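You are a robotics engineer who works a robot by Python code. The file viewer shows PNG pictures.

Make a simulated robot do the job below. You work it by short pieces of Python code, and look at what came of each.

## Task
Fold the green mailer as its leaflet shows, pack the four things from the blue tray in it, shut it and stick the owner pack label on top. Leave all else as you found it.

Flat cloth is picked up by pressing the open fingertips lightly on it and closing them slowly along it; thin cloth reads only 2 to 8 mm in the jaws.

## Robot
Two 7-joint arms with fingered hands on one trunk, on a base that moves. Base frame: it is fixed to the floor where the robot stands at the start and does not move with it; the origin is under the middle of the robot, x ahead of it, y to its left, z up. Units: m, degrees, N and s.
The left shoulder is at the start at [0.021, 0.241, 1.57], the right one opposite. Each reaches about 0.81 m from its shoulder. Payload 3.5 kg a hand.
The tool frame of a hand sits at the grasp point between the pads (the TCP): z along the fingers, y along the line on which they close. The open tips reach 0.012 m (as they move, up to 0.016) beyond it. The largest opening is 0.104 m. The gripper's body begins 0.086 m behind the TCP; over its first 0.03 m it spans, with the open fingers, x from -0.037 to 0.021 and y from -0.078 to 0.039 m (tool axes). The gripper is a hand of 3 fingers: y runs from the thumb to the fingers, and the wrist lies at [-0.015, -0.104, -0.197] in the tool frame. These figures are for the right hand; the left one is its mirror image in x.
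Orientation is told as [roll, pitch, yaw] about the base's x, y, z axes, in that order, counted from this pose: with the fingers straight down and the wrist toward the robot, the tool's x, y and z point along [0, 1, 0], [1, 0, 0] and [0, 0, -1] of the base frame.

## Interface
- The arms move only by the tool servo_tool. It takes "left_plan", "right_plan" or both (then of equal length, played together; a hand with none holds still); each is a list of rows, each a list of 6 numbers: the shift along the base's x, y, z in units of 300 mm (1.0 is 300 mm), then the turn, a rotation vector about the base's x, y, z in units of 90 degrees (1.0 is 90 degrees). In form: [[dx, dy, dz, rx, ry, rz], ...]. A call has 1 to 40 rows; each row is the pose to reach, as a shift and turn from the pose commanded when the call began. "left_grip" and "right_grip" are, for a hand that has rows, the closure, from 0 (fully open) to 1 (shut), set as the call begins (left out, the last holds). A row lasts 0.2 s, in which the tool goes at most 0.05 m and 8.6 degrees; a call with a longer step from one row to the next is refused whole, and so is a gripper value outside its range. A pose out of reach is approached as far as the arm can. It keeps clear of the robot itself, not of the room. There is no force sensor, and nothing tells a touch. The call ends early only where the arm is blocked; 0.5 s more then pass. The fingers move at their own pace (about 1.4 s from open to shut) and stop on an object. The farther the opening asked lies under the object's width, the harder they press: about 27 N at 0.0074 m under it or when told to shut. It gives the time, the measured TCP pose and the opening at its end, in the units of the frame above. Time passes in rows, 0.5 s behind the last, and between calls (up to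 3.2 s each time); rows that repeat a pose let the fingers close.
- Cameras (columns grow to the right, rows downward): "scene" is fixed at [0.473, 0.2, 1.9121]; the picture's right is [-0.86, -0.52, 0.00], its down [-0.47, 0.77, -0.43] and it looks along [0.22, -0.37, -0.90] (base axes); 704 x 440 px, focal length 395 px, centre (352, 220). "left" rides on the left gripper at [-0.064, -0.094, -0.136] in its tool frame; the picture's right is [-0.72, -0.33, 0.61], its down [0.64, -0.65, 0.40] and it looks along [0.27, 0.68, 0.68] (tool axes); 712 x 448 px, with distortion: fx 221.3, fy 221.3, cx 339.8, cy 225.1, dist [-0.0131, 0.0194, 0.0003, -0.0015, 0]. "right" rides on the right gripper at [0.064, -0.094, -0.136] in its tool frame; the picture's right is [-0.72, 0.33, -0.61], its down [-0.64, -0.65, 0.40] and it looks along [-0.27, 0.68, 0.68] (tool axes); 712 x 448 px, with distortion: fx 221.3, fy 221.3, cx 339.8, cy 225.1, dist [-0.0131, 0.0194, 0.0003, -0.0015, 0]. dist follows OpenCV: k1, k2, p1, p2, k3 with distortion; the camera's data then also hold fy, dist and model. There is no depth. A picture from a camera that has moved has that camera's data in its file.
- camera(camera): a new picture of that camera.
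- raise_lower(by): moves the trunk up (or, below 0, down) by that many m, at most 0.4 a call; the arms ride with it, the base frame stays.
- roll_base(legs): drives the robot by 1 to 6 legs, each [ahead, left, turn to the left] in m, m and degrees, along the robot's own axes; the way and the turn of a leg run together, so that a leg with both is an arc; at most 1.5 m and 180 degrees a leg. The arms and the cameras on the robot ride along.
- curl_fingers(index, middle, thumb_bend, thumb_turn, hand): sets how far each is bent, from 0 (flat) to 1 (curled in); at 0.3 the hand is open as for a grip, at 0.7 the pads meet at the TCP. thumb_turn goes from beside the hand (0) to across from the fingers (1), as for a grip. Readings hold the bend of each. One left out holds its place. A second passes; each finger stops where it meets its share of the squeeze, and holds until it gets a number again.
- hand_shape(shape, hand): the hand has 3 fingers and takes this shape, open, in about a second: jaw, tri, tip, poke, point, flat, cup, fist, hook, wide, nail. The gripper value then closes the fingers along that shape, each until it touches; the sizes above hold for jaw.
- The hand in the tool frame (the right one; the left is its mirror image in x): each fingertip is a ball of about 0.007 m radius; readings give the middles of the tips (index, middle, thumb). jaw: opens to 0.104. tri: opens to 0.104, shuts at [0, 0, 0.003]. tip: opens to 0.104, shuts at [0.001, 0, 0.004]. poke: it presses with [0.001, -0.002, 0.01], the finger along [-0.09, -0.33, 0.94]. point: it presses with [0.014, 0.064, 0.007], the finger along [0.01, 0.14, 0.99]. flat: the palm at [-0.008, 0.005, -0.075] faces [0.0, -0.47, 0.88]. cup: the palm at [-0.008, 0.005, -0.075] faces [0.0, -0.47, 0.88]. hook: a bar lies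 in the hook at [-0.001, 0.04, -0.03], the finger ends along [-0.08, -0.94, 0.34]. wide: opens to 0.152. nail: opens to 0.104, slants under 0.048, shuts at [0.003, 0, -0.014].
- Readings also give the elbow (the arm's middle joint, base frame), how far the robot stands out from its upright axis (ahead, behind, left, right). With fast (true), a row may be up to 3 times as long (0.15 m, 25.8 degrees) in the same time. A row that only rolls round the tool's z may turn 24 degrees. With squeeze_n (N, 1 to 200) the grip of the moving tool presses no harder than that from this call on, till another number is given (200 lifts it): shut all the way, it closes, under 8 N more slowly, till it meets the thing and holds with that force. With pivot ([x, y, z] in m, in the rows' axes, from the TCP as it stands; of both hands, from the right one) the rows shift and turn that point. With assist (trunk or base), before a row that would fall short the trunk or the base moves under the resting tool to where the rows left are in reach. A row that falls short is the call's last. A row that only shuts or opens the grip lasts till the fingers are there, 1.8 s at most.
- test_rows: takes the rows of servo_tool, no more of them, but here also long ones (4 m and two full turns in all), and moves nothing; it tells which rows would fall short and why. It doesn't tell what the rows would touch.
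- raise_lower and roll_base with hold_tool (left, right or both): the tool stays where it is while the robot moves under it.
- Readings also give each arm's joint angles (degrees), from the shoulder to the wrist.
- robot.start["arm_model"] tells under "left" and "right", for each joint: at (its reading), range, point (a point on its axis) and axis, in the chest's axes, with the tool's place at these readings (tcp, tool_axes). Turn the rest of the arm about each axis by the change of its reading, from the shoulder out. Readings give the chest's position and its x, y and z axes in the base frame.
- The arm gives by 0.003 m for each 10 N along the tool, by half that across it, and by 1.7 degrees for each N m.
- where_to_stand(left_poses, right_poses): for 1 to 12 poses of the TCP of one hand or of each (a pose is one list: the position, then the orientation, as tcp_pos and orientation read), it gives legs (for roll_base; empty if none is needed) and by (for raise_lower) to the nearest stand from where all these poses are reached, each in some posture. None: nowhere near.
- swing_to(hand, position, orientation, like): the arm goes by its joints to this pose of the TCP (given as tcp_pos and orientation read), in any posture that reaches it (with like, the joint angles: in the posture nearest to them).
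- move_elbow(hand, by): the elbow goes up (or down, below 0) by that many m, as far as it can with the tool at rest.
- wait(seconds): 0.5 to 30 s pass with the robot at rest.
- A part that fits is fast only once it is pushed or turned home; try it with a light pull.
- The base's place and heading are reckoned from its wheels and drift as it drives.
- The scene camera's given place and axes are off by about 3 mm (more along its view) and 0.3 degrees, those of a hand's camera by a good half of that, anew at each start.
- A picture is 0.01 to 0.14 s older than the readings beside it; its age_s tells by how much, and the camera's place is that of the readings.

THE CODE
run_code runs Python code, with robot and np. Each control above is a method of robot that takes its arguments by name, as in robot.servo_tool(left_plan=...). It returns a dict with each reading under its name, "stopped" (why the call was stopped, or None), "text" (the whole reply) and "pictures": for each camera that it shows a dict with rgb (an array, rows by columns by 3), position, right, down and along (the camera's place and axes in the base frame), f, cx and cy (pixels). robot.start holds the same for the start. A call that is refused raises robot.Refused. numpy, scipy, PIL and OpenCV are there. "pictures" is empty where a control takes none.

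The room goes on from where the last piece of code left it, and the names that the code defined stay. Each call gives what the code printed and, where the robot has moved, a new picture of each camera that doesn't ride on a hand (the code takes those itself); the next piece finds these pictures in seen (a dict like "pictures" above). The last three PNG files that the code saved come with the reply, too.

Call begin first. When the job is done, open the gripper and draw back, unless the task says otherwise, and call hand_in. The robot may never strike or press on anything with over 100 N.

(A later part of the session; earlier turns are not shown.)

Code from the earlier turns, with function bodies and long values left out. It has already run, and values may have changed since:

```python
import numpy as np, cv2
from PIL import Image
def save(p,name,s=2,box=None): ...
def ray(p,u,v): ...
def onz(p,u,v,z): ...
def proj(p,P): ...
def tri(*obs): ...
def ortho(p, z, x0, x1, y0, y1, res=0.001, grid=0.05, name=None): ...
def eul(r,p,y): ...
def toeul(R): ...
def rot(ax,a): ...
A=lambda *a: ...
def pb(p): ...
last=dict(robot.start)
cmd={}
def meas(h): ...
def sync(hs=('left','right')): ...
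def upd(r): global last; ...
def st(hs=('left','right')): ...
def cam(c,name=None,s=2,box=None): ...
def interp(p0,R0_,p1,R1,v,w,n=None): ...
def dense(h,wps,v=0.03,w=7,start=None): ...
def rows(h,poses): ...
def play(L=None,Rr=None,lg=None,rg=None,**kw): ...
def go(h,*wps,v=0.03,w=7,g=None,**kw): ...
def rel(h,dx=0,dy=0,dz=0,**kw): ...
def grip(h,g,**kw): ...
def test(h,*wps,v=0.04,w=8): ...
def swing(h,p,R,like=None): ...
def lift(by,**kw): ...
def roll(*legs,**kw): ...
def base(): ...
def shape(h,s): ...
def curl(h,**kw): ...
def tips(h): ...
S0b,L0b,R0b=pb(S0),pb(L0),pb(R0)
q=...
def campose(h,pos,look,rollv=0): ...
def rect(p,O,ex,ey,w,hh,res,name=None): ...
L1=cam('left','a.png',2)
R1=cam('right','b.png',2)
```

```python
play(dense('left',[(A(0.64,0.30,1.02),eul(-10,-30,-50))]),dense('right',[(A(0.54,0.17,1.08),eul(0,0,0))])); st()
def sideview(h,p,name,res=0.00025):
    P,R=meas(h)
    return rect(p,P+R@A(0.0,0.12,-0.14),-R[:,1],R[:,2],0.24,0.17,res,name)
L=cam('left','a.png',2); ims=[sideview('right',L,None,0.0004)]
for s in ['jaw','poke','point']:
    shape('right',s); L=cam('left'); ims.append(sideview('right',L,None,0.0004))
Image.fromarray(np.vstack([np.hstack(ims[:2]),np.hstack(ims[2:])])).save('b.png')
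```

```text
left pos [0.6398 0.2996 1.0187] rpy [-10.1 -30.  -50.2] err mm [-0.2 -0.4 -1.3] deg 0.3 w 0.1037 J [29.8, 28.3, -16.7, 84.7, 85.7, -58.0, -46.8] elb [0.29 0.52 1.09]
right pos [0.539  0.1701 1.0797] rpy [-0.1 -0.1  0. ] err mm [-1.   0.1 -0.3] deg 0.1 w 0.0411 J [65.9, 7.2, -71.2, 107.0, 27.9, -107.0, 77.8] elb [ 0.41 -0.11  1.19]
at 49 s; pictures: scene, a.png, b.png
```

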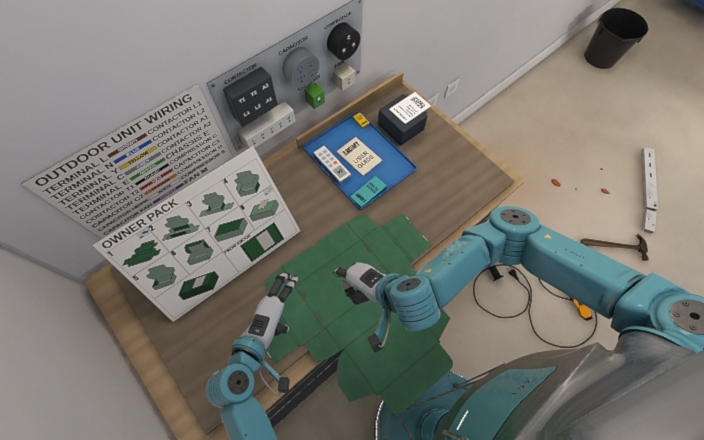

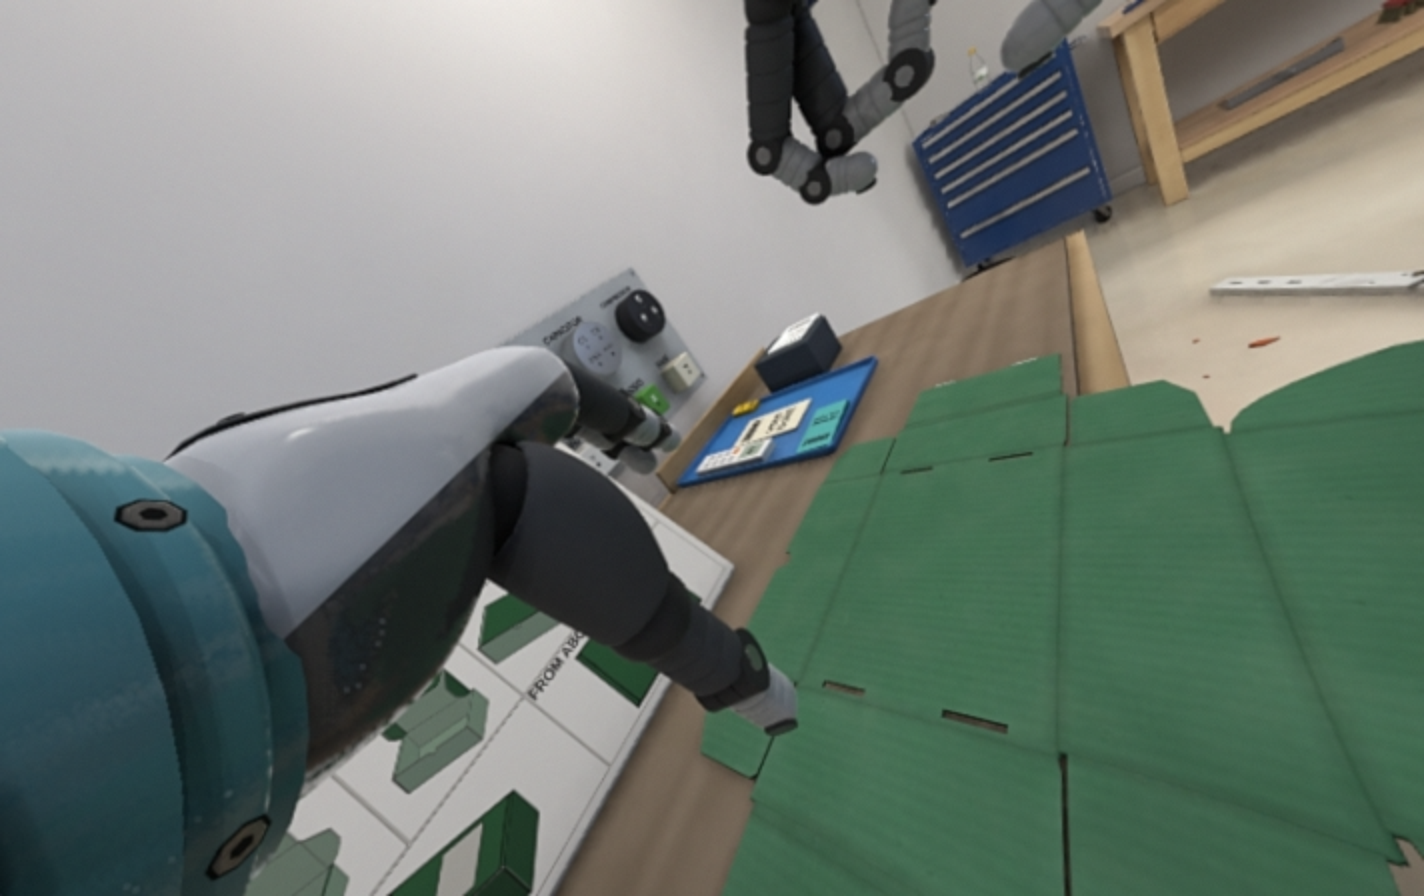

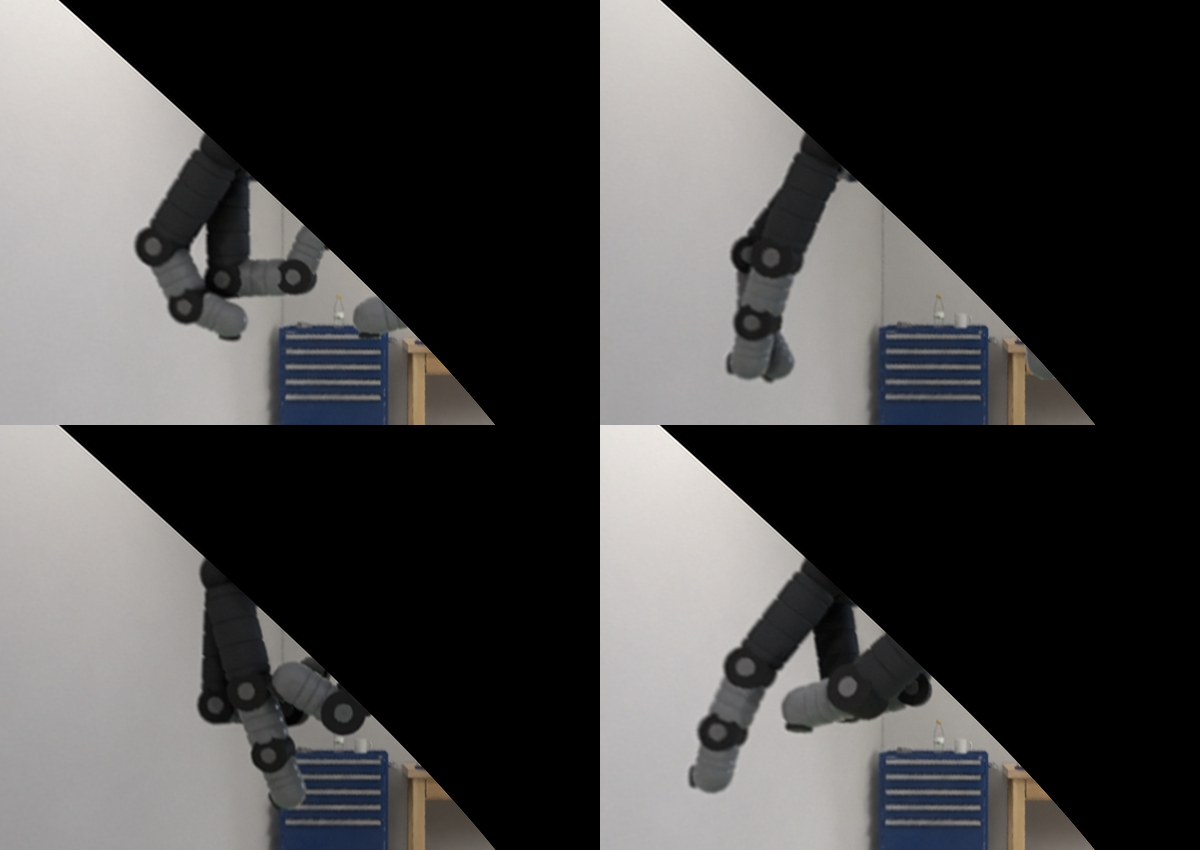

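```python
BC=A(0.6427,0.139,0); BY=-3.65; Z0=0.8265
hx,hy,H,SP,HI,CF,LD,LW,TF,WG=0.0735,0.1148,0.0715,0.0075,0.0705,0.067,0.143,0.1075,0.066,0.066
def Rb(): return rot('z',BY)
def B(X,Y,z=0): return A(BC[0],BC[1],Z0)+Rb()@A(X,Y,z)
def toB(P): return (np.array(P)-A(BC[0],BC[1],Z0))@Rb()
def eb(r,p,y): return Rb()@eul(r,p,y)
ANG=dict(F=0,K=0,FL=0,FR=0,KL=0,KR=0,L=0,R=0,L2=0,R2=0,L3=0,R3=0,lid=0,tuck=0,WL=0,WR=0)
def frames(a):
    # each panel: origin on hinge middle, e=outward direction, h=hinge direction, n=inner normal
    def ch(O,e,h,n,ang):
        c,s=np.cos(np.radians(ang)),np.sin(np.radians(ang)); return (O,e*c+n*s,h,n*c-e*s)
    X,Y,Z=np.eye(3); o=A(0,0,0.0015); f={}
    f['F']=ch(o+hx*X,X,Y,Z,a['F']); f['K']=ch(o-hx*X,-X,Y,Z,a['K'])
    for w in 'FK':
        O,e,h,n=f[w]
        for s,sg in (('L',1),('R',-1)): f[w+s]=ch(O+sg*(hy-0.002)*h,sg*h,e,n,a[w+s])
    for s,sg in (('L',1),('R',-1)):
        f[s]=ch(o+sg*hy*Y,sg*Y,X,Z,a[s]); O,e,h,n=f[s]
        f[s+'2']=ch(O+H*e,e,h,n,a[s+'2']); O,e,h,n=f[s+'2']
        f[s+'3']=ch(O+SP*e,e,h,n,a[s+'3'])
    O,e,h,n=f['K']; f['lid']=ch(O+H*e,e,h,n,a['lid']); O,e,h,n=f['lid']
    f['tuck']=ch(O+LD*e,e,h,n,a['tuck'])
    for s,sg in (('L',1),('R',-1)): f['W'+s]=ch(O+sg*LW*h,sg*h,e,n,a['W'+s])
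    return f
def shapes():
    rc=lambda L,w:[(0,-w),(L,-w),(L,w),(0,w)]
    cf=[(0,0.002),(CF,0.002),(CF,0.057),(0.042,0.069),(0,0.070)]
    wg=[(0,0.003),(0.025,0.010),(0.05,0.035),(WG,0.07),(WG,0.115),(0,0.141)]
    inn=[(0,-0.0705),(HI,-0.067),(HI,0.067),(0,0.0705)]
    return dict(F=rc(H,hy-0.002),K=rc(H,hy-0.002),FL=cf,FR=cf,KL=cf,KR=cf,L=rc(H,hx),R=rc(H,hx),L2=rc(SP,hx),R2=rc(SP,hx),L3=inn,R3=inn,lid=rc(LD,LW),tuck=[(0,-0.103),(0.045,-0.103),(TF,-0.085),(TF,0.085),(0.045,0.103),(0,0.103)],WL=wg,WR=wg)
def PP(name,r,s,off=0,a=None):
    O,e,h,n=frames({**ANG,**(a or {})})[name]; return B(*(O+r*e+s*h+off*n))
def overlay(p,name=None,a=None,s=2,box=None,pts=None,only=None):
    a={**ANG,**(a or {})}; f=frames(a)
    im=cv2.resize(p['rgb'],None,fx=s,fy=s,interpolation=cv2.INTER_CUBIC)
    for k,poly in shapes().items():
        if only is not None and k not in only: continue
        O,e,h,n=f[k]; Q=[B(*(O+r*e+t*h)) for r,t in poly]; Q.append(Q[0])
        for q0,q1 in zip(Q[:-1],Q[1:]):
            uv=(proj(p,np.linspace(q0,q1,6))+0.5)*s-0.5
            if np.isfinite(uv).all() and np.abs(uv).max()<5000: cv2.polylines(im,[(uv*16).astype(np.int32)],False,(255,60,255),1,cv2.LINE_AA,4)
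    for q in (pts if pts is not None else []):
        uv=(proj(p,q)+0.5)*s-0.5
        if np.isfinite(uv).all(): cv2.circle(im,(int(uv[0]),int(uv[1])),3,(255,0,0),-1)
    if box: im=im[int(box[1]*s):int(box[3]*s),int(box[0]*s):int(box[2]*s)]
    if name: Image.fromarray(im).save(name)
    return im
overlay(L,'a.png'); overlay(R1,'b.png'); overlay(S0b,'c.png',s=4,box=(230,190,480,430));
```

```text
at 49 s; pictures: a.png, b.png, c.png
```

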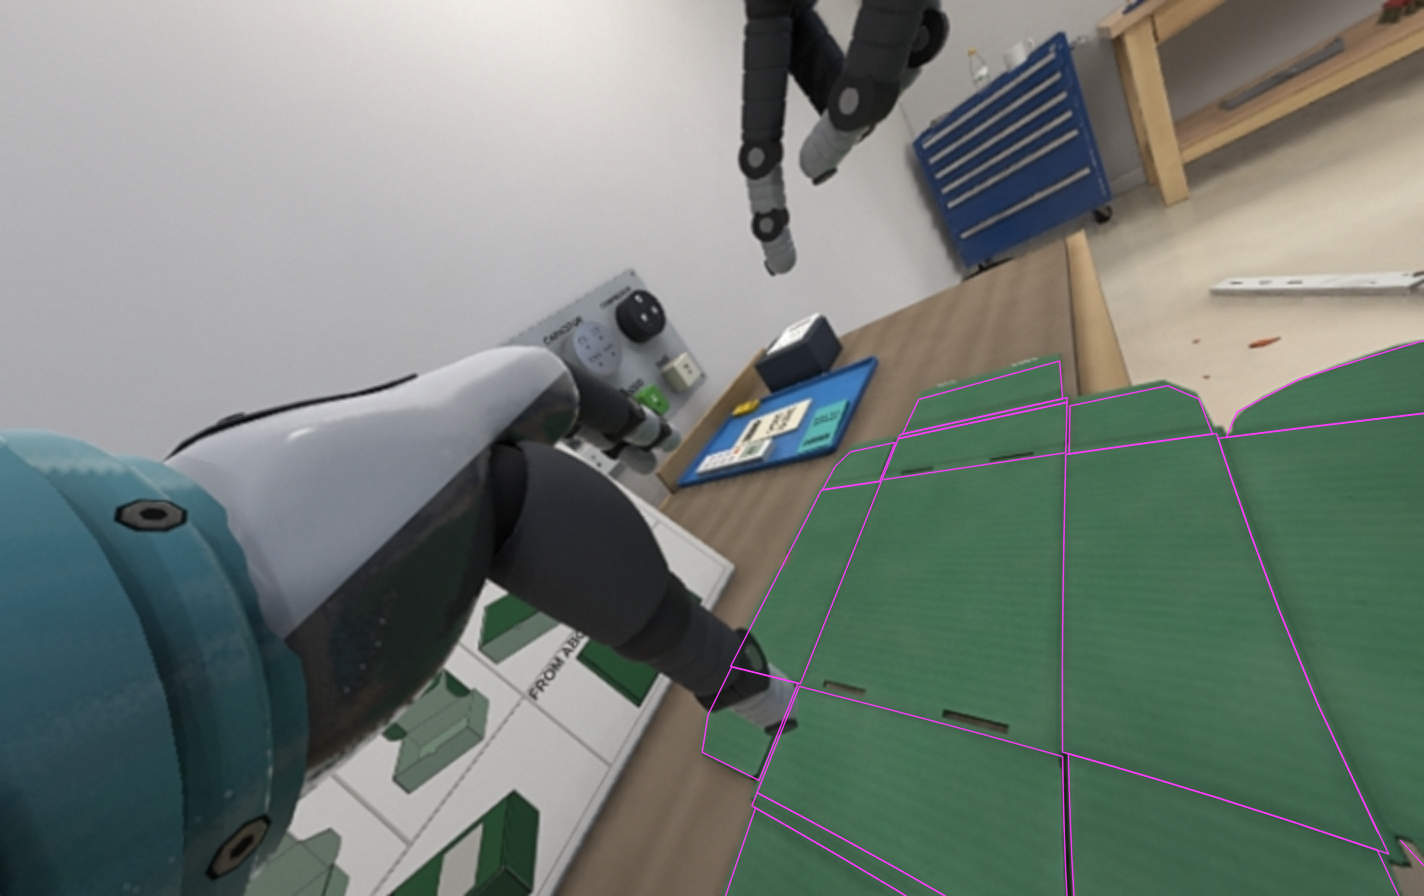

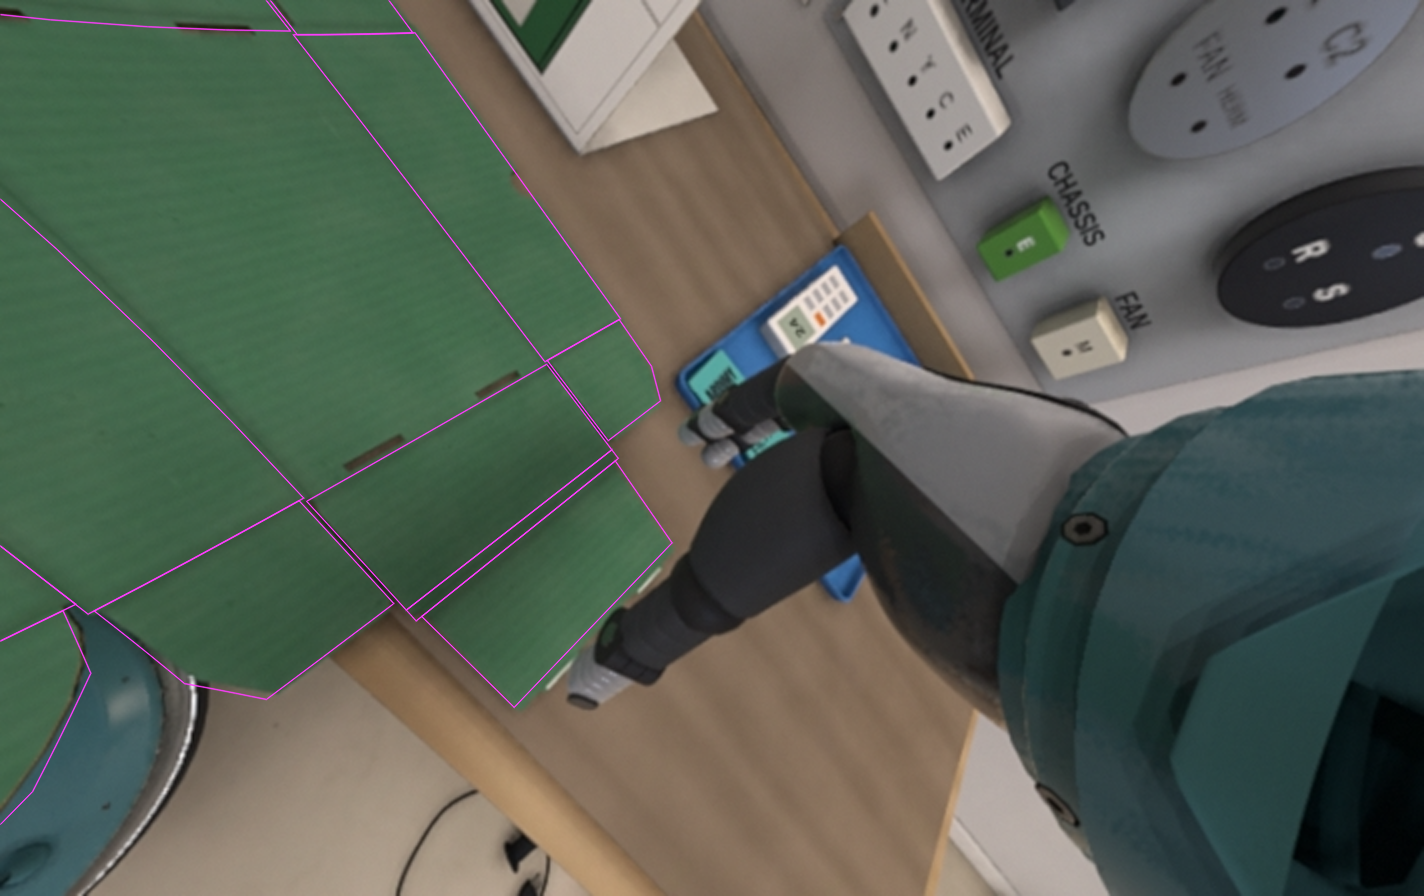

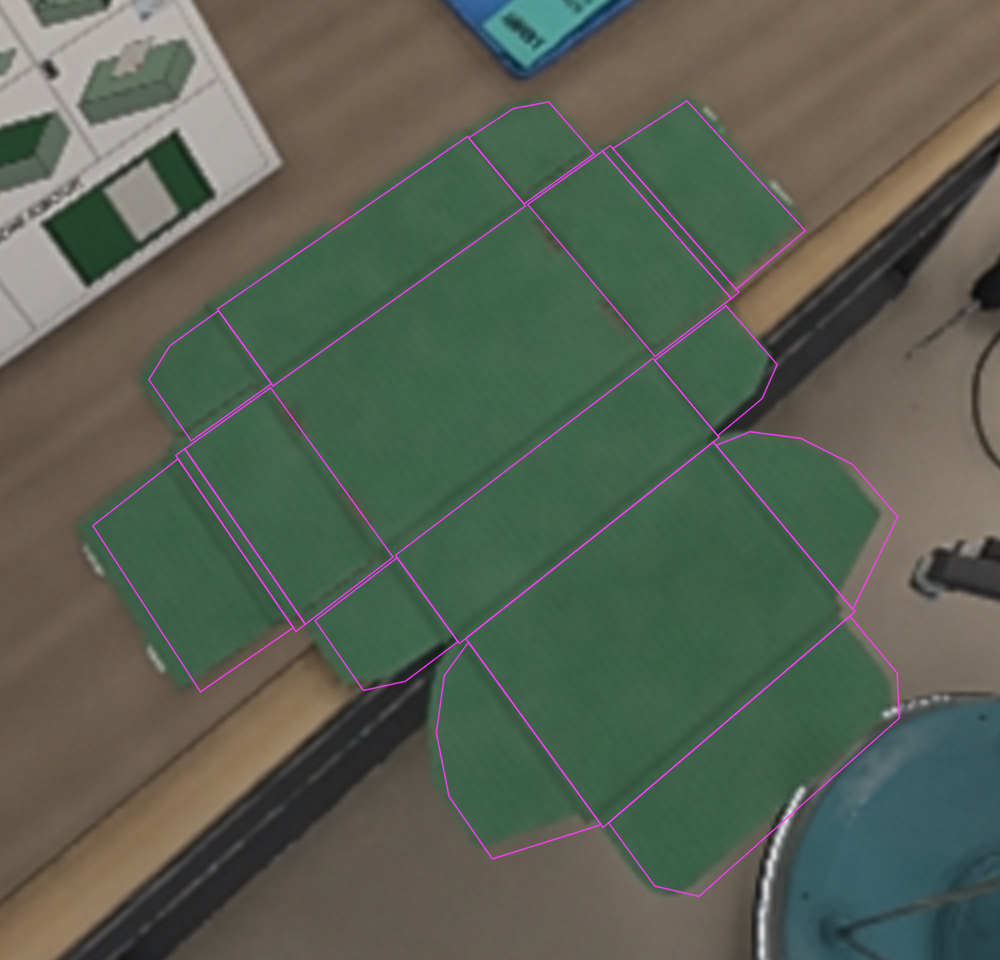

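```python
def tp(h,P,R,i=0,t=None):
    t=np.array(last[h+'_fingertips'][i]) if t is None else np.array(t)
    return (np.array(P)-R@t,R)
go('right',(A(0.56,-0.12,1.05),eul(0,-10,20)))
shape('left','point'); print(last['left_fingertips'])
TL=np.array(last['left_fingertips'][0])
RLh=eb(0,0,-70)
print(test('left',tp('left',B(0.03,0.05,0.10),RLh),tp('left',B(0.03,0.05,0.01),RLh)))
go('left',tp('left',B(0.03,0.05,0.10),RLh),tp('left',B(0.03,0.05,0.03),RLh)); st('left')
for z in (0.022,0.018,0.015,0.013,0.011,0.009,0.007):
    go('left',tp('left',B(0.03,0.05,z),RLh,t=TL)); p,R=meas('left')
    print(z,'tcp err',((p-cmd['left'][0])*1000).round(1),'tip',toB(tips('left')[0]).round(4),last['left_fingertips'][0],last['left_bend'])
```

```text
[[-0.0135, 0.0603, 0.002], [0.0097, -0.0073, -0.0546], [-0.0185, 0.0344, -0.0269]]
left hand would fall short: row 8 (row 8: the arm is stretched; short by 0.015 m and 0.0 degrees; the last pose is in reach with the trunk moved by -0.1 m; with assist the robot looks for a place from which the rows are in reach)
left fingertips at the last pose, as now bent (base frame): [[0.7, -0.028, 0.836], [0.725, 0.038, 0.894], [0.695, -0.002, 0.865]]
left pos [0.6708 0.2461 0.8598] rpy [  0.   0. -74.] err mm [-1.  -2.5  1.3] deg 0.4 w 0.0 J [58.0, 3.2, -37.1, 21.6, 71.5, -60.2, -79.6] elb [0.4  0.38 1.16]
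0.022 tcp err [-3.  -0.7  1.5] tip [0.0271 0.051  0.0227] [-0.0127, 0.0585, 0.0029] [0.29, 1.0, 0.99, 0.87]
['left hand out of reach, approached as far as the arm can: row 1 (row 1: the arm is stretched; short by 0.005 m and 0.0 degrees)']
0.018 tcp err [0. 0. 0.] tip [0.0266 0.0498 0.0212] [-0.0127, 0.0585, 0.0029] [0.29, 1.0, 0.99, 0.87]
['left hand out of reach, approached as far as the arm can: row 1 (row 1: the arm is stretched; short by 0.008 m and 0.0 degrees)']
0.015 tcp err [0. 0. 0.] tip [0.0277 0.0519 0.0206] [-0.0127, 0.0585, 0.0029] [0.29, 1.0, 0.99, 0.87]
['left hand out of reach, approached as far as the arm can: row 1 (row 1: the arm is stretched; short by 0.008 m and 0.0 degrees)']
0.013 tcp err [0. 0. 0.] tip [0.0254 0.0516 0.0203] [-0.0127, 0.0585, 0.0029] [0.29, 1.0, 0.99, 0.87]
['left hand out of reach, approached as far as the arm can: row 1 (row 1: the arm is stretched; short by 0.011 m and 0.0 degrees)']
0.011 tcp err [0. 0. 0.] tip [0.0252 0.0505 0.0201] [-0.0127, 0.0585, 0.0029] [0.29, 1.0, 0.99, 0.87]
['left hand out of reach, approached as far as the arm can: row 1 (row 1: the arm is stretched; short by 0.012 m and 0.0 degrees)']
0.009 tcp err [0. 0. 0.] tip [0.0261 0.0506 0.0181] [-0.0127, 0.0585, 0.0029] [0.29, 1.0, 0.99, 0.87]
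['left hand out of reach, approached as far as the arm can: row 1 (row 1: the arm is stretched; short by 0.011 m and 0.0 degrees)']
0.007 tcp err [0. 0. 0.] tip [0.0252 0.0509 0.0165] [-0.0127, 0.0585, 0.0029] [0.29, 1.0, 0.99, 0.87]
at 60 s; pictures: scene
```

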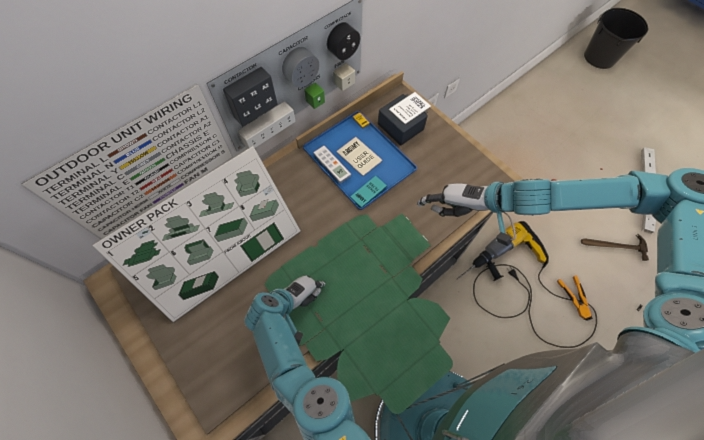

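```python
base()
go('left',tp('left',B(0.03,0.05,0.12),RLh,t=TL))
lift(-0.10,hold_tool='both'); base(); st()
print(last['stands out'])
L=cam('left','a.png',2); R=cam('right','b.png',2)
```

```text
robot (bench) [0.102 0.14 ] 0.0 chest [0.119 0.143 1.32 ] [[0.9504, -0.3063, -0.055], [0.3067, 0.9518, -0.0002], [0.0524, -0.0167, 0.9985]] [-0.414, 0.34]
robot (bench) [0.102 0.14 ] 0.0 chest [0.141 0.144 1.222] [[0.9456, -0.3047, -0.1143], [0.3067, 0.9518, 0.0], [0.1088, -0.035, 0.9934]] [-0.314, 0.44]
left pos [0.6722 0.2483 0.9505] rpy [  0.1  -0.2 -73.6] err mm [0. 0. 0.] deg 0.0 w 0.0 J [100.3, 29.1, -111.7, 72.1, 127.8, -43.3, -48.5] elb [0.44 0.5  1.23]
right pos [ 0.558  -0.1193  1.0519] rpy [  0.2 -10.   19.8] err mm [0. 0. 0.] deg 0.0 w 0.0959 J [69.2, 76.9, -58.1, 132.5, 60.7, -59.4, 40.2] elb [ 0.25 -0.39  1.19]
[0.616, 0.24, 0.439, 0.598]
at 63 s; pictures: scene, a.png, b.png
```

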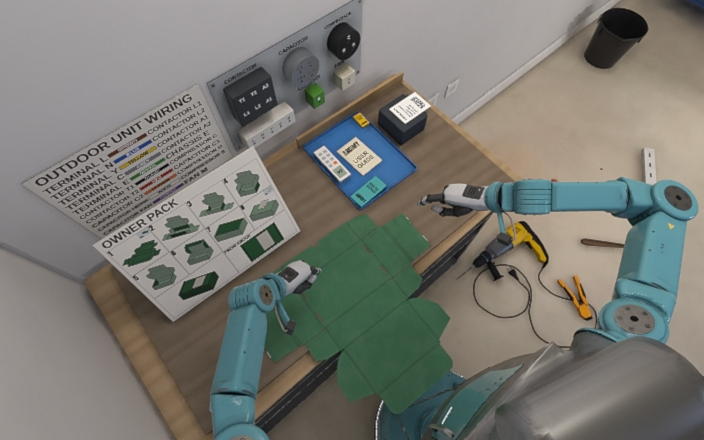

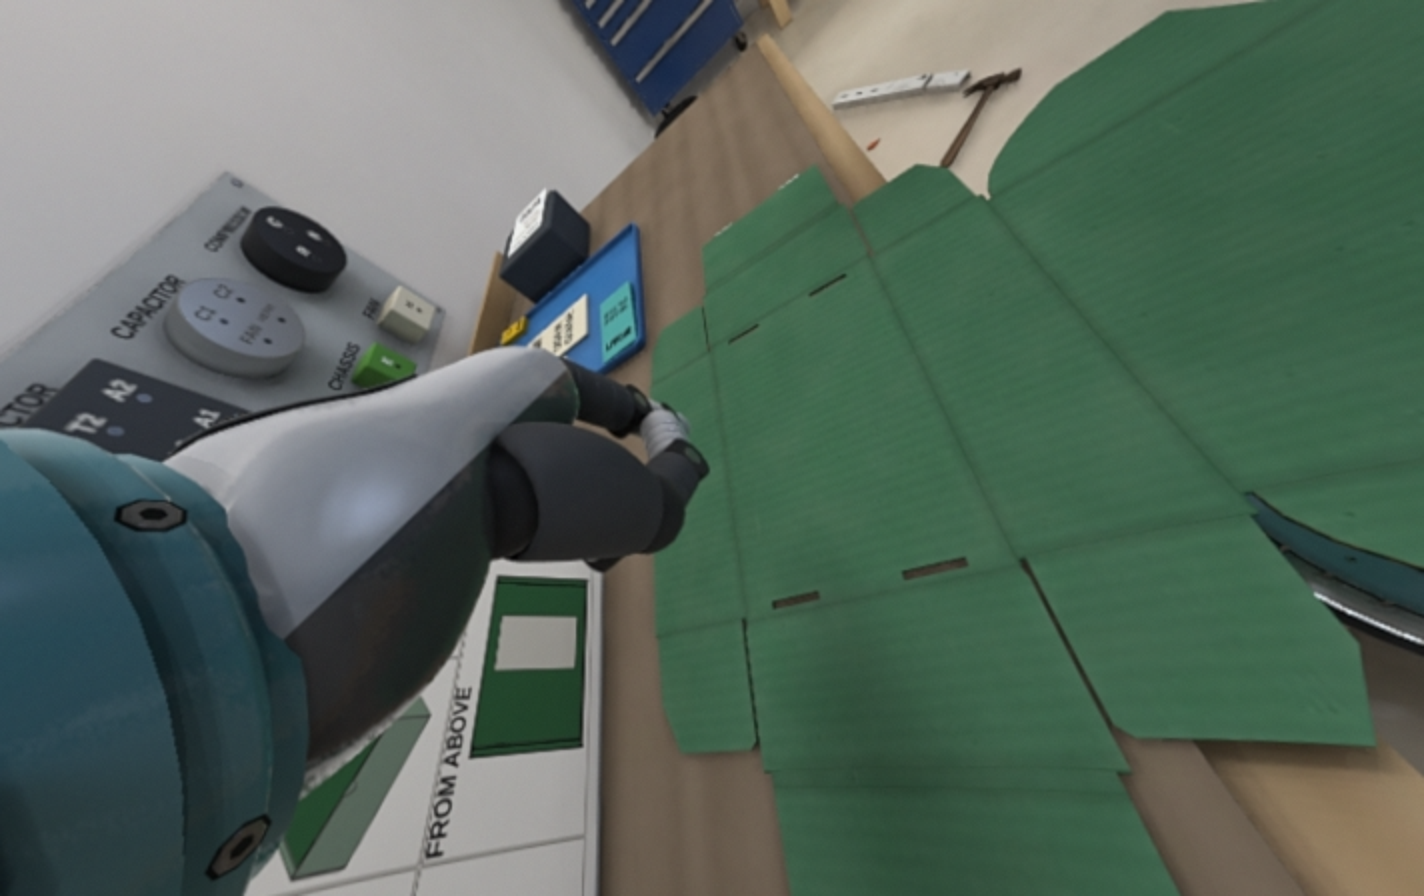

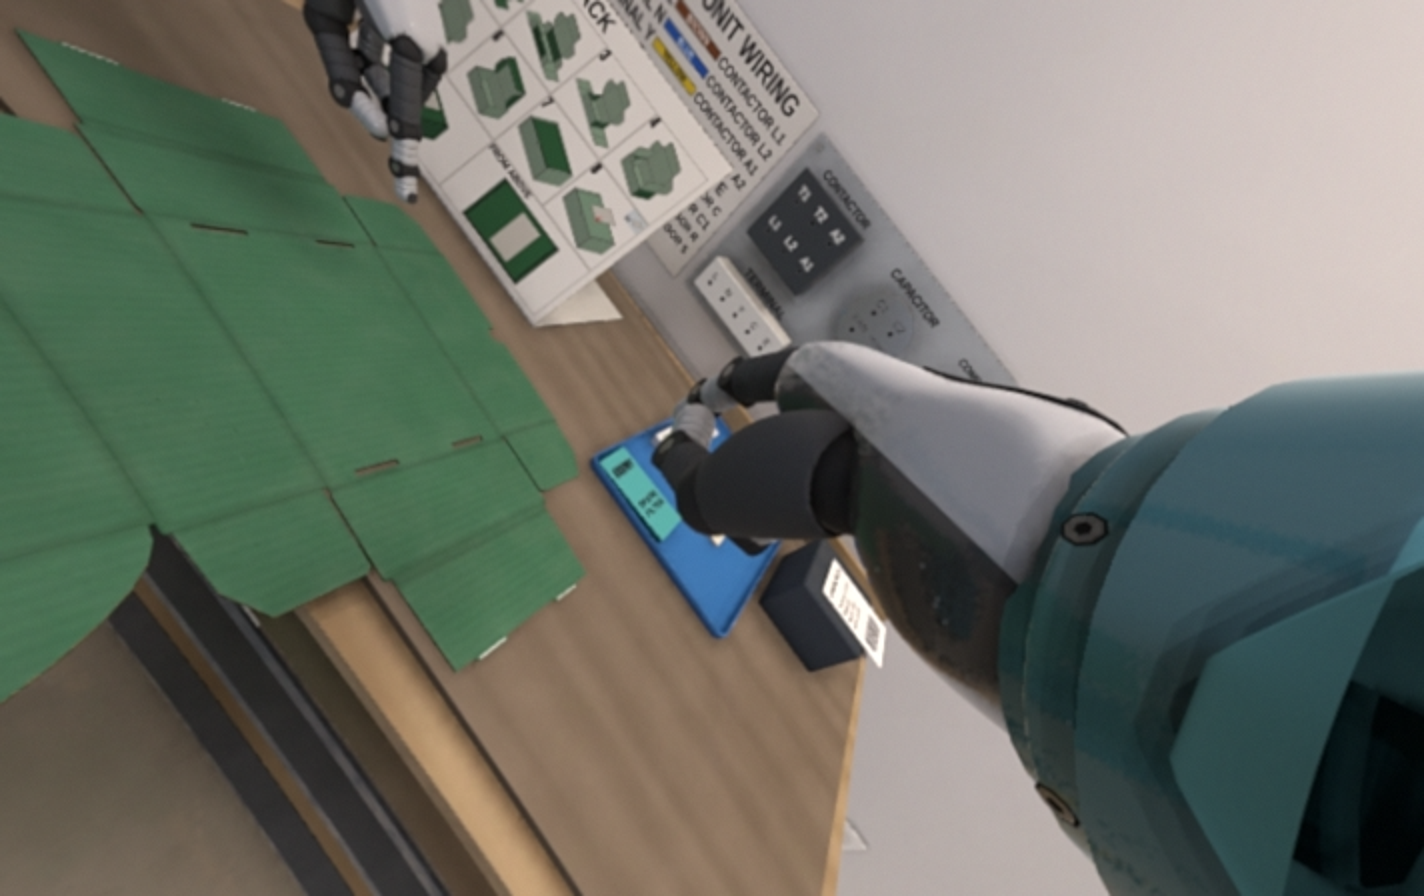

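```python
go('right',(A(0.50,-0.13,0.96),eul(0,-15,85))); st('right')
R=cam('right','b.png',2)
go('left',tp('left',B(0.03,0.05,0.03),RLh,t=TL)); st('left')
for z in (0.022,0.018,0.015,0.013,0.011,0.009,0.007,0.005):
    go('left',tp('left',B(0.03,0.05,z),RLh,t=TL)); p,R=meas('left')
    print(z,'tcp err',((p-cmd['left'][0])*1000).round(1),'tip',toB(tips('left')[0]).round(4),last['left_fingertips'][0],last['left_bend'])
```

```text
right pos [ 0.4991 -0.1295  0.9608] rpy [ -0.3 -15.   85. ] err mm [-0.9  0.5  0.8] deg 0.3 w 0.0959 J [54.7, 75.6, -59.2, 104.9, 128.2, -60.1, -75.1] elb [ 0.24 -0.38  1.16]
left pos [0.6733 0.2474 0.8582] rpy [  0.   -0.2 -73.7] err mm [ 1.5 -1.3 -0.3] deg 0.2 w 0.0 J [87.1, 25.7, -108.0, 63.1, 125.4, -39.6, -56.1] elb [0.44 0.49 1.17]
0.022 tcp err [-0.3 -2.  -0.4] tip [0.0299 0.05   0.0209] [-0.0127, 0.0585, 0.0029] [0.29, 1.0, 0.99, 0.87]
0.018 tcp err [-0.1 -0.2 -0. ] tip [0.03   0.0517 0.0173] [-0.0127, 0.0585, 0.0029] [0.29, 1.0, 0.99, 0.87]
0.015 tcp err [-0.5 -0.7  0.1] tip [0.0297 0.0513 0.0144] [-0.0127, 0.0585, 0.0029] [0.29, 1.0, 0.99, 0.87]
0.013 tcp err [-0.4 -2.2  0.1] tip [0.0305 0.0441 0.0155] [-0.0139, 0.064, -0.0003] [0.28, 1.0, 0.99, 0.87]
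0.011 tcp err [-1.6 -1.2 -0.2] tip [0.0304 0.0451 0.0139] [-0.0128, 0.0643, -0.0008] [0.28, 1.0, 0.99, 0.87]
0.009 tcp err [ 0.5 -2.3  3.2] tip [0.0306 0.0451 0.0149] [-0.0145, 0.0627, -0.0006] [0.29, 1.0, 0.99, 0.87]
0.007 tcp err [ 0.2 -1.   4.5] tip [0.0311 0.0453 0.0157] [-0.0138, 0.0642, -0.0016] [0.28, 1.0, 0.99, 0.87]
0.005 tcp err [ 0.3 -1.2  6.2] tip [0.0307 0.0455 0.0147] [-0.0143, 0.0635, -0.0004] [0.28, 1.0, 0.99, 0.87]
at 72 s; pictures: scene, b.png
```

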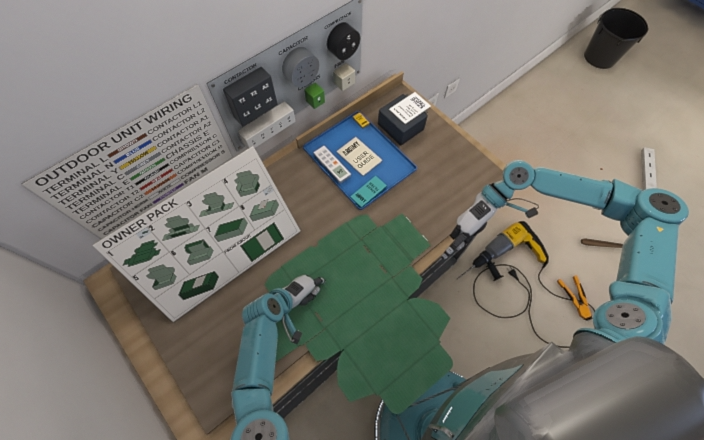

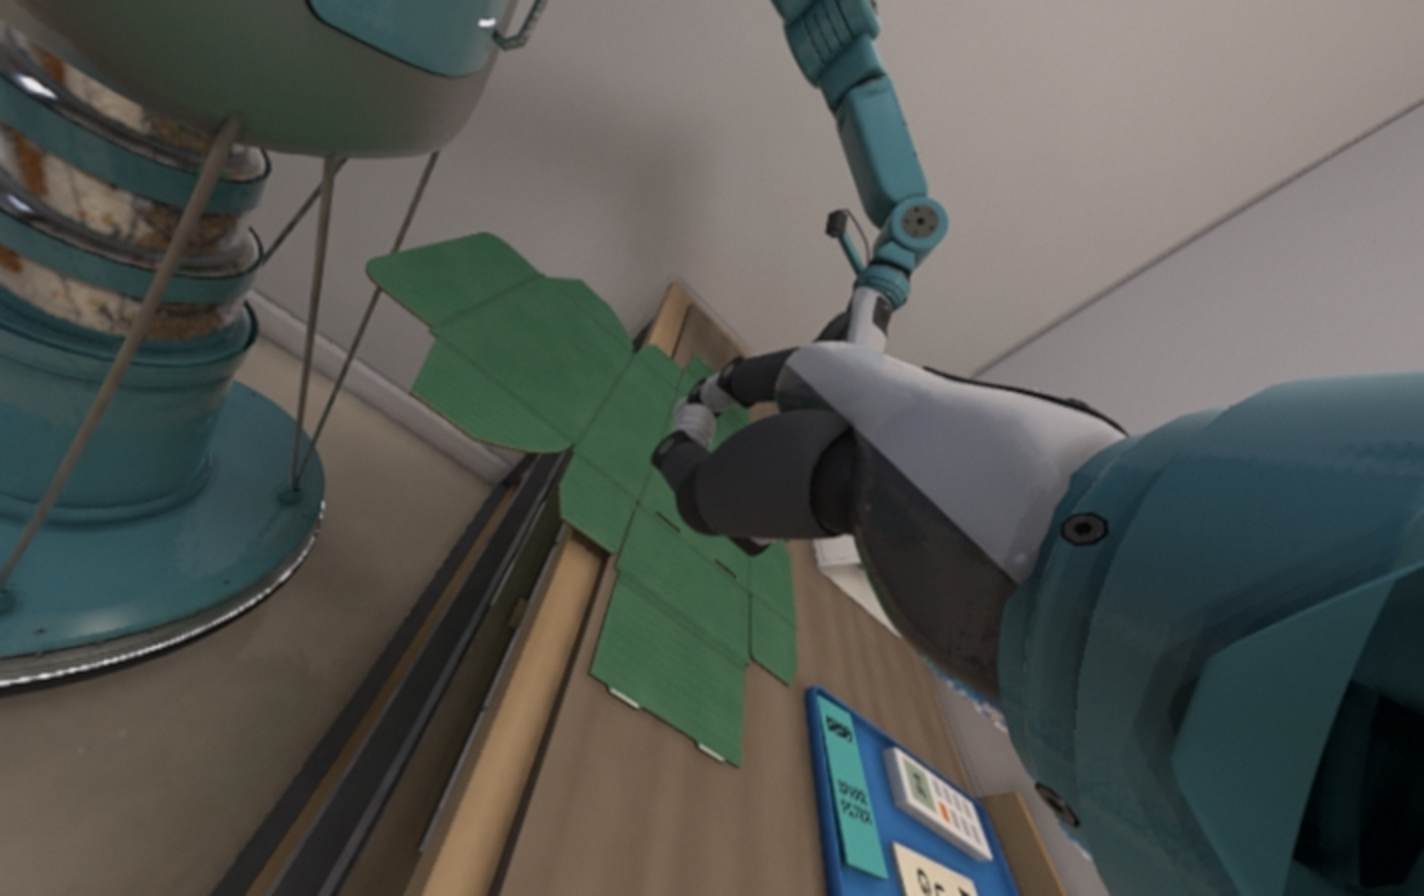

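```python
go('left',tp('left',B(0.03,0.05,0.03),RLh,t=TL))
R2=cam('right'); L3=cam('left'); L2=L
def onplane(p,u,v,P0,n):
    o,d=ray(p,u,v); return o+d*((np.array(P0)-o)@n)/(d@n)
for px in [(400,157),(455,135),(490,80),(520,45),(545,0),(430,170)]: print(onplane(R2,px[0]/2,px[1]/2,A(0,0.14,0),A(0,1,0)).round(3))
def greenmask(im):
    im=im.astype(float); return (im[...,1]-im[...,0])/(im.sum(-1)+30)
def slot(p,c,z,win=0.024):
    res=0.0003
    im=ortho(p,z,c[0]-win,c[0]+win,c[1]-0.012,c[1]+0.012,res,None); g=greenmask(im)
    bg=np.median(g); w=np.clip((bg-g)/bg-0.35,0,None); w[im.sum(-1)==0]=0
    n,lab,stats,cen=cv2.connectedComponentsWithStats((w>0).astype(np.uint8))
    if n<2: return None
    k=1+np.argmax(stats[1:,4]); m=(lab==k)
    if stats[k,3]*res>0.04 or stats[k,3]*res<0.022 or stats[k,2]*res>0.016: return None
    yy,xx=np.nonzero(m); return A(c[0]+win-yy.mean()*res,c[1]+0.012-xx.mean()*res,z)
SL=[B(0.038,0.109),B(-0.038,0.109),B(0.038,-0.109),B(-0.038,-0.109)]
for nm,p in (('L1',L1),('L2',L2),('L3',L3),('R1',R1),('R2',R2),('S0',S0b)):
    print(nm,p['position'].round(3),[None if (q:=slot(p,c,0.834)) is None else q[:2].round(4).tolist() for c in SL])
```

```text
[0.25  0.14  0.884]
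[0.276 0.14  0.928]
[0.281 0.14  0.975]
[0.287 0.14  1.005]
[0.289 0.14  1.035]
[0.271 0.14  0.893]
code19:12: RuntimeWarning: divide by zero encountered in divide
  bg=np.median(g); w=np.clip((bg-g)/bg-0.35,0,None); w[im.sum(-1)==0]=0
code19:12: RuntimeWarning: invalid value encountered in divide
  bg=np.median(g); w=np.clip((bg-g)/bg-0.35,0,None); w[im.sum(-1)==0]=0
L1 [0.591 0.307 1.105] [[0.684, 0.2478], [0.6086, 0.2532], [0.6685, 0.0244], None]
L2 [0.585 0.319 1.085] [[0.6845, 0.2477], [0.6097, 0.253], None, None]
L3 [0.584 0.318 0.992] [[0.6845, 0.2474], [0.6097, 0.2529], None, None]
R1 [ 0.572 -0.027  1.106] [[0.6875, 0.2452], None, [0.6712, 0.0248], [0.5978, 0.0297]]
R2 [ 0.425 -0.251  1.068] [None, None, None, None]
S0 [0.389 0.335 1.912] [[0.6935, 0.252], [0.618, 0.2572], [0.6771, 0.0282], [0.602, 0.0332]]
at 72 s; pictures: scene
```

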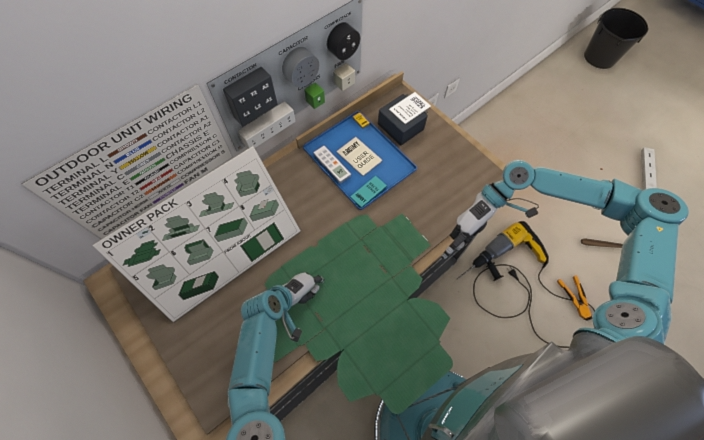

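```python
BC=A(0.640,0.1388,0); BY=-4.05; Z0=0.831
_cam=cam
SOFF=A(-0.0075,-0.004,0)
def cam(c,name=None,s=2,box=None):
    p=_cam(c,name,s,box)
    if c=='scene': p['position']=p['position']+SOFF
    return p
def orthoB(p,z,x0,x1,y0,y1,res,name=None,grid=0.02):
    q=dict(p); q['position']=toB(p['position'])
    for k in ['right','down','along']: q[k]=Rb().T@p[k]
    return ortho(q,z,x0,x1,y0,y1,res,grid,name)
orthoB(L3,0.003,-0.2,0.18,-0.02,0.29,0.0003,'a.png',0.01);
orthoB(R1,0.003,-0.2,0.18,-0.29,0.02,0.0003,'b.png',0.01);
go('left',tp('left',B(0.03,0.05,0.06),RLh,t=TL))
roll([-0.04,0,0],hold_tool='both'); base(); st()
curl('right',index=0.05); print(last['right_fingertips'],last['right_bend'])
```

```text
robot (bench) [0.06 0.14] -0.2 chest [0.101 0.142 1.221] [[0.9452, -0.305, -0.116], [0.3071, 0.9517, 0.0001], [0.1104, -0.0357, 0.9932]] [-0.315, 0.439]
left pos [0.6698 0.2476 0.8916] rpy [  0.1   0.3 -73.7] err mm [0. 0. 0.] deg 0.0 w 0.0 J [89.2, 20.0, -105.3, 50.2, 129.2, -48.5, -60.6] elb [0.41 0.46 1.17]
right pos [ 0.4992 -0.1316  0.9605] rpy [ -0.2 -15.   85. ] err mm [0. 0. 0.] deg 0.0 w 0.0959 J [58.4, 68.1, -58.3, 95.1, 125.7, -65.6, -74.3] elb [ 0.24 -0.37  1.15]
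[[0.0103, 0.0902, -0.0175], [-0.0098, -0.0072, -0.0581], [0.0183, 0.031, -0.0269]] [0.05, 1.0, 1.0, 0.87]
at 76 s; pictures: scene, a.png, b.png
```

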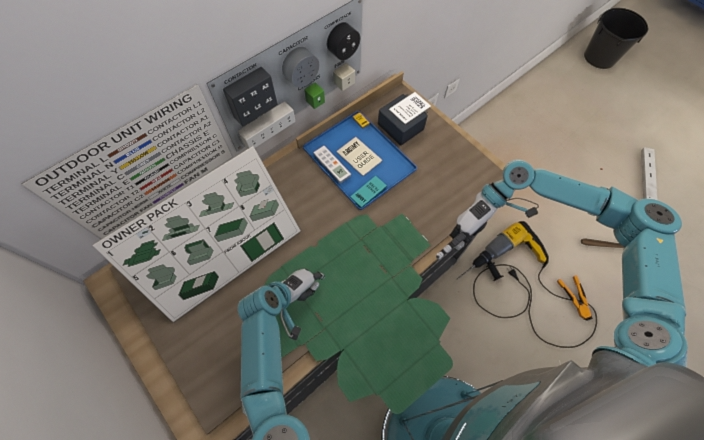

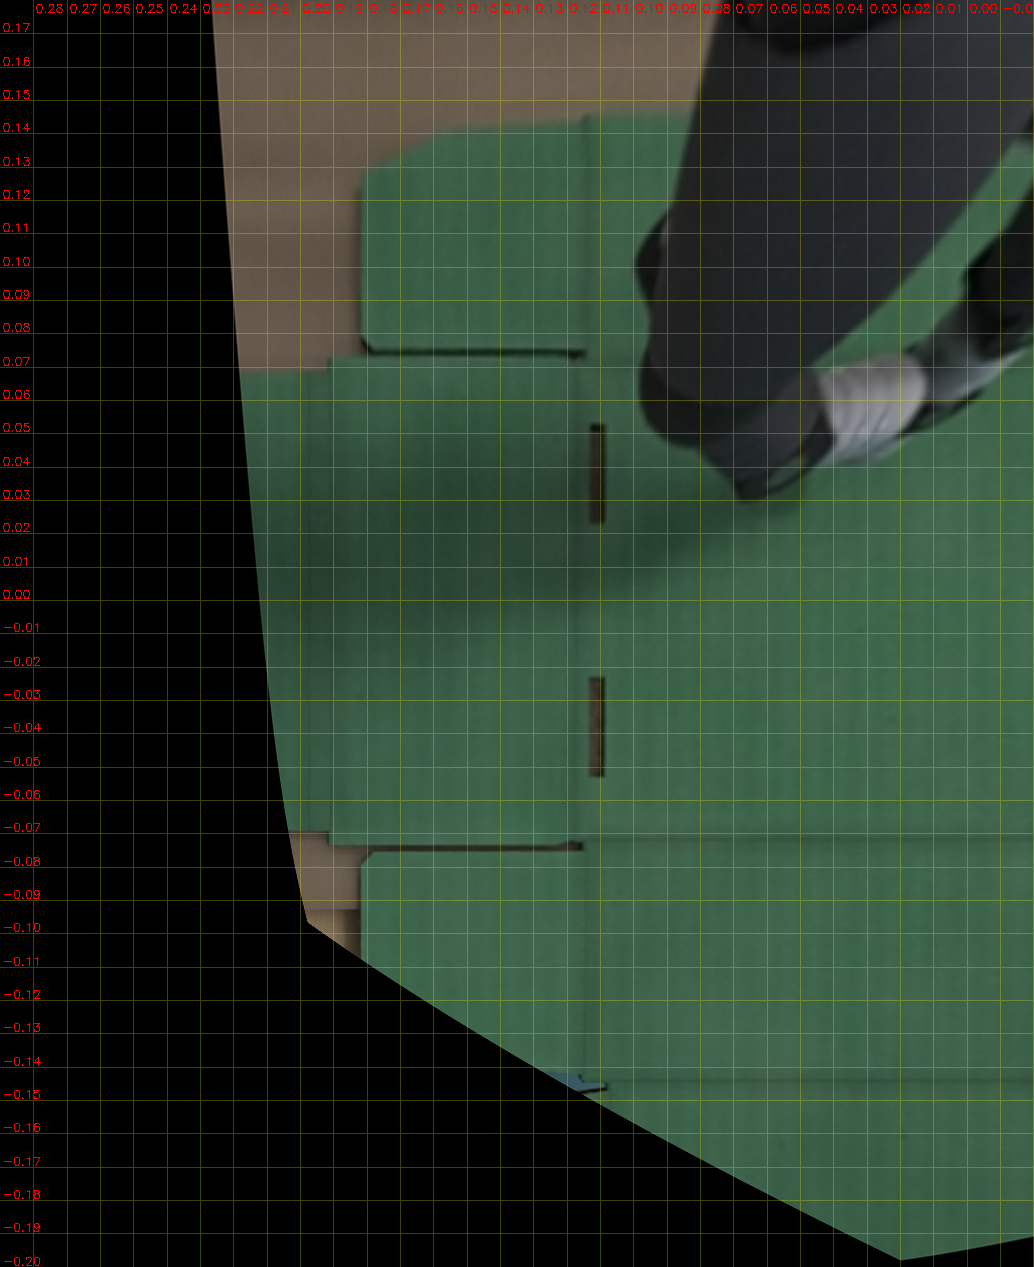

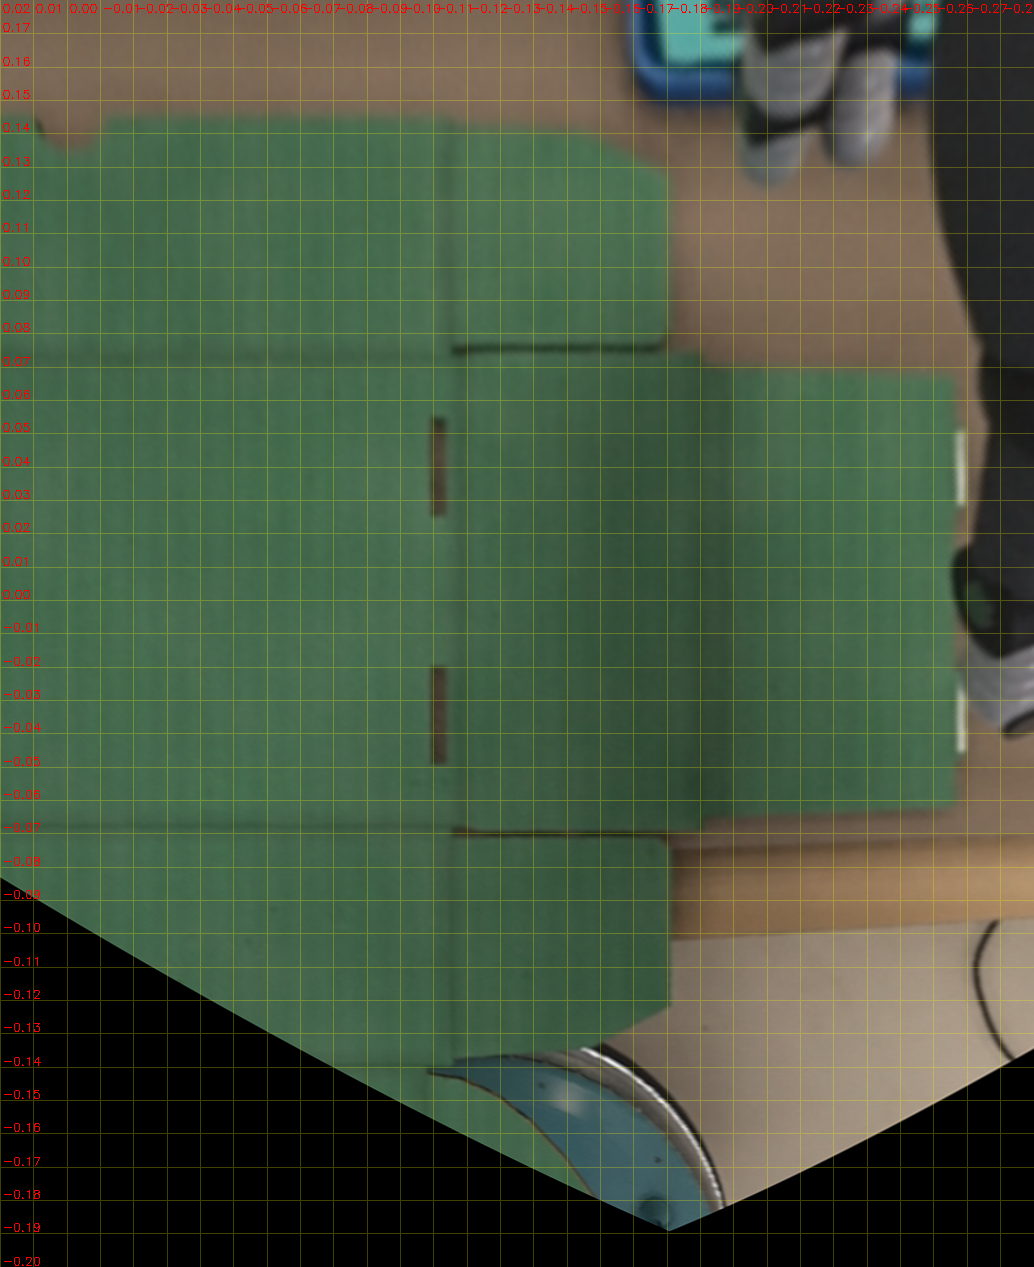

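```python
hx,hy,H,SP,HI,CF,LD,LW,TF,WG=0.072,0.1172,0.0725,0.007,0.0695,0.067,0.139,0.1075,0.068,0.064
TRs=np.array(last['right_fingertips'][0])
def kpose(th,r=0.058,Y=-0.085,off=0.0095,yaw=45):
    e=np.interp(th,[0,70,130],[-61,-35,-25])
    return tp('right',PP('K',r,Y,-off,{'K':th}),eb(0,e,yaw),t=TRs)
pre=[tp('right',B(-0.17,-0.30,0.06),eb(0,-45,50),t=TRs),tp('right',B(-0.15,-0.27,-0.025),eb(0,-61,45),t=TRs),tp('right',B(-0.13,-0.085,-0.025),eb(0,-61,45),t=TRs)]
print(test('right',*pre,*[kpose(t) for t in range(0,91,15)]))
RLh=eb(0,0,-85)
print(test('left',tp('left',B(-0.02,0.03,0.05),RLh,t=TL),tp('left',B(-0.02,0.03,0.005),RLh,t=TL)))
```

```text
every row is in reach
right fingertips at the last pose, as now bent (base frame): [[0.546, -0.112, 0.89], [0.458, -0.171, 0.874], [0.492, -0.127, 0.868]]
every row is in reach
left fingertips at the last pose, as now bent (base frame): [[0.644, -0.031, 0.838], [0.686, 0.029, 0.896], [0.648, 0.001, 0.865]]
at 76 s; pictures: scene
```

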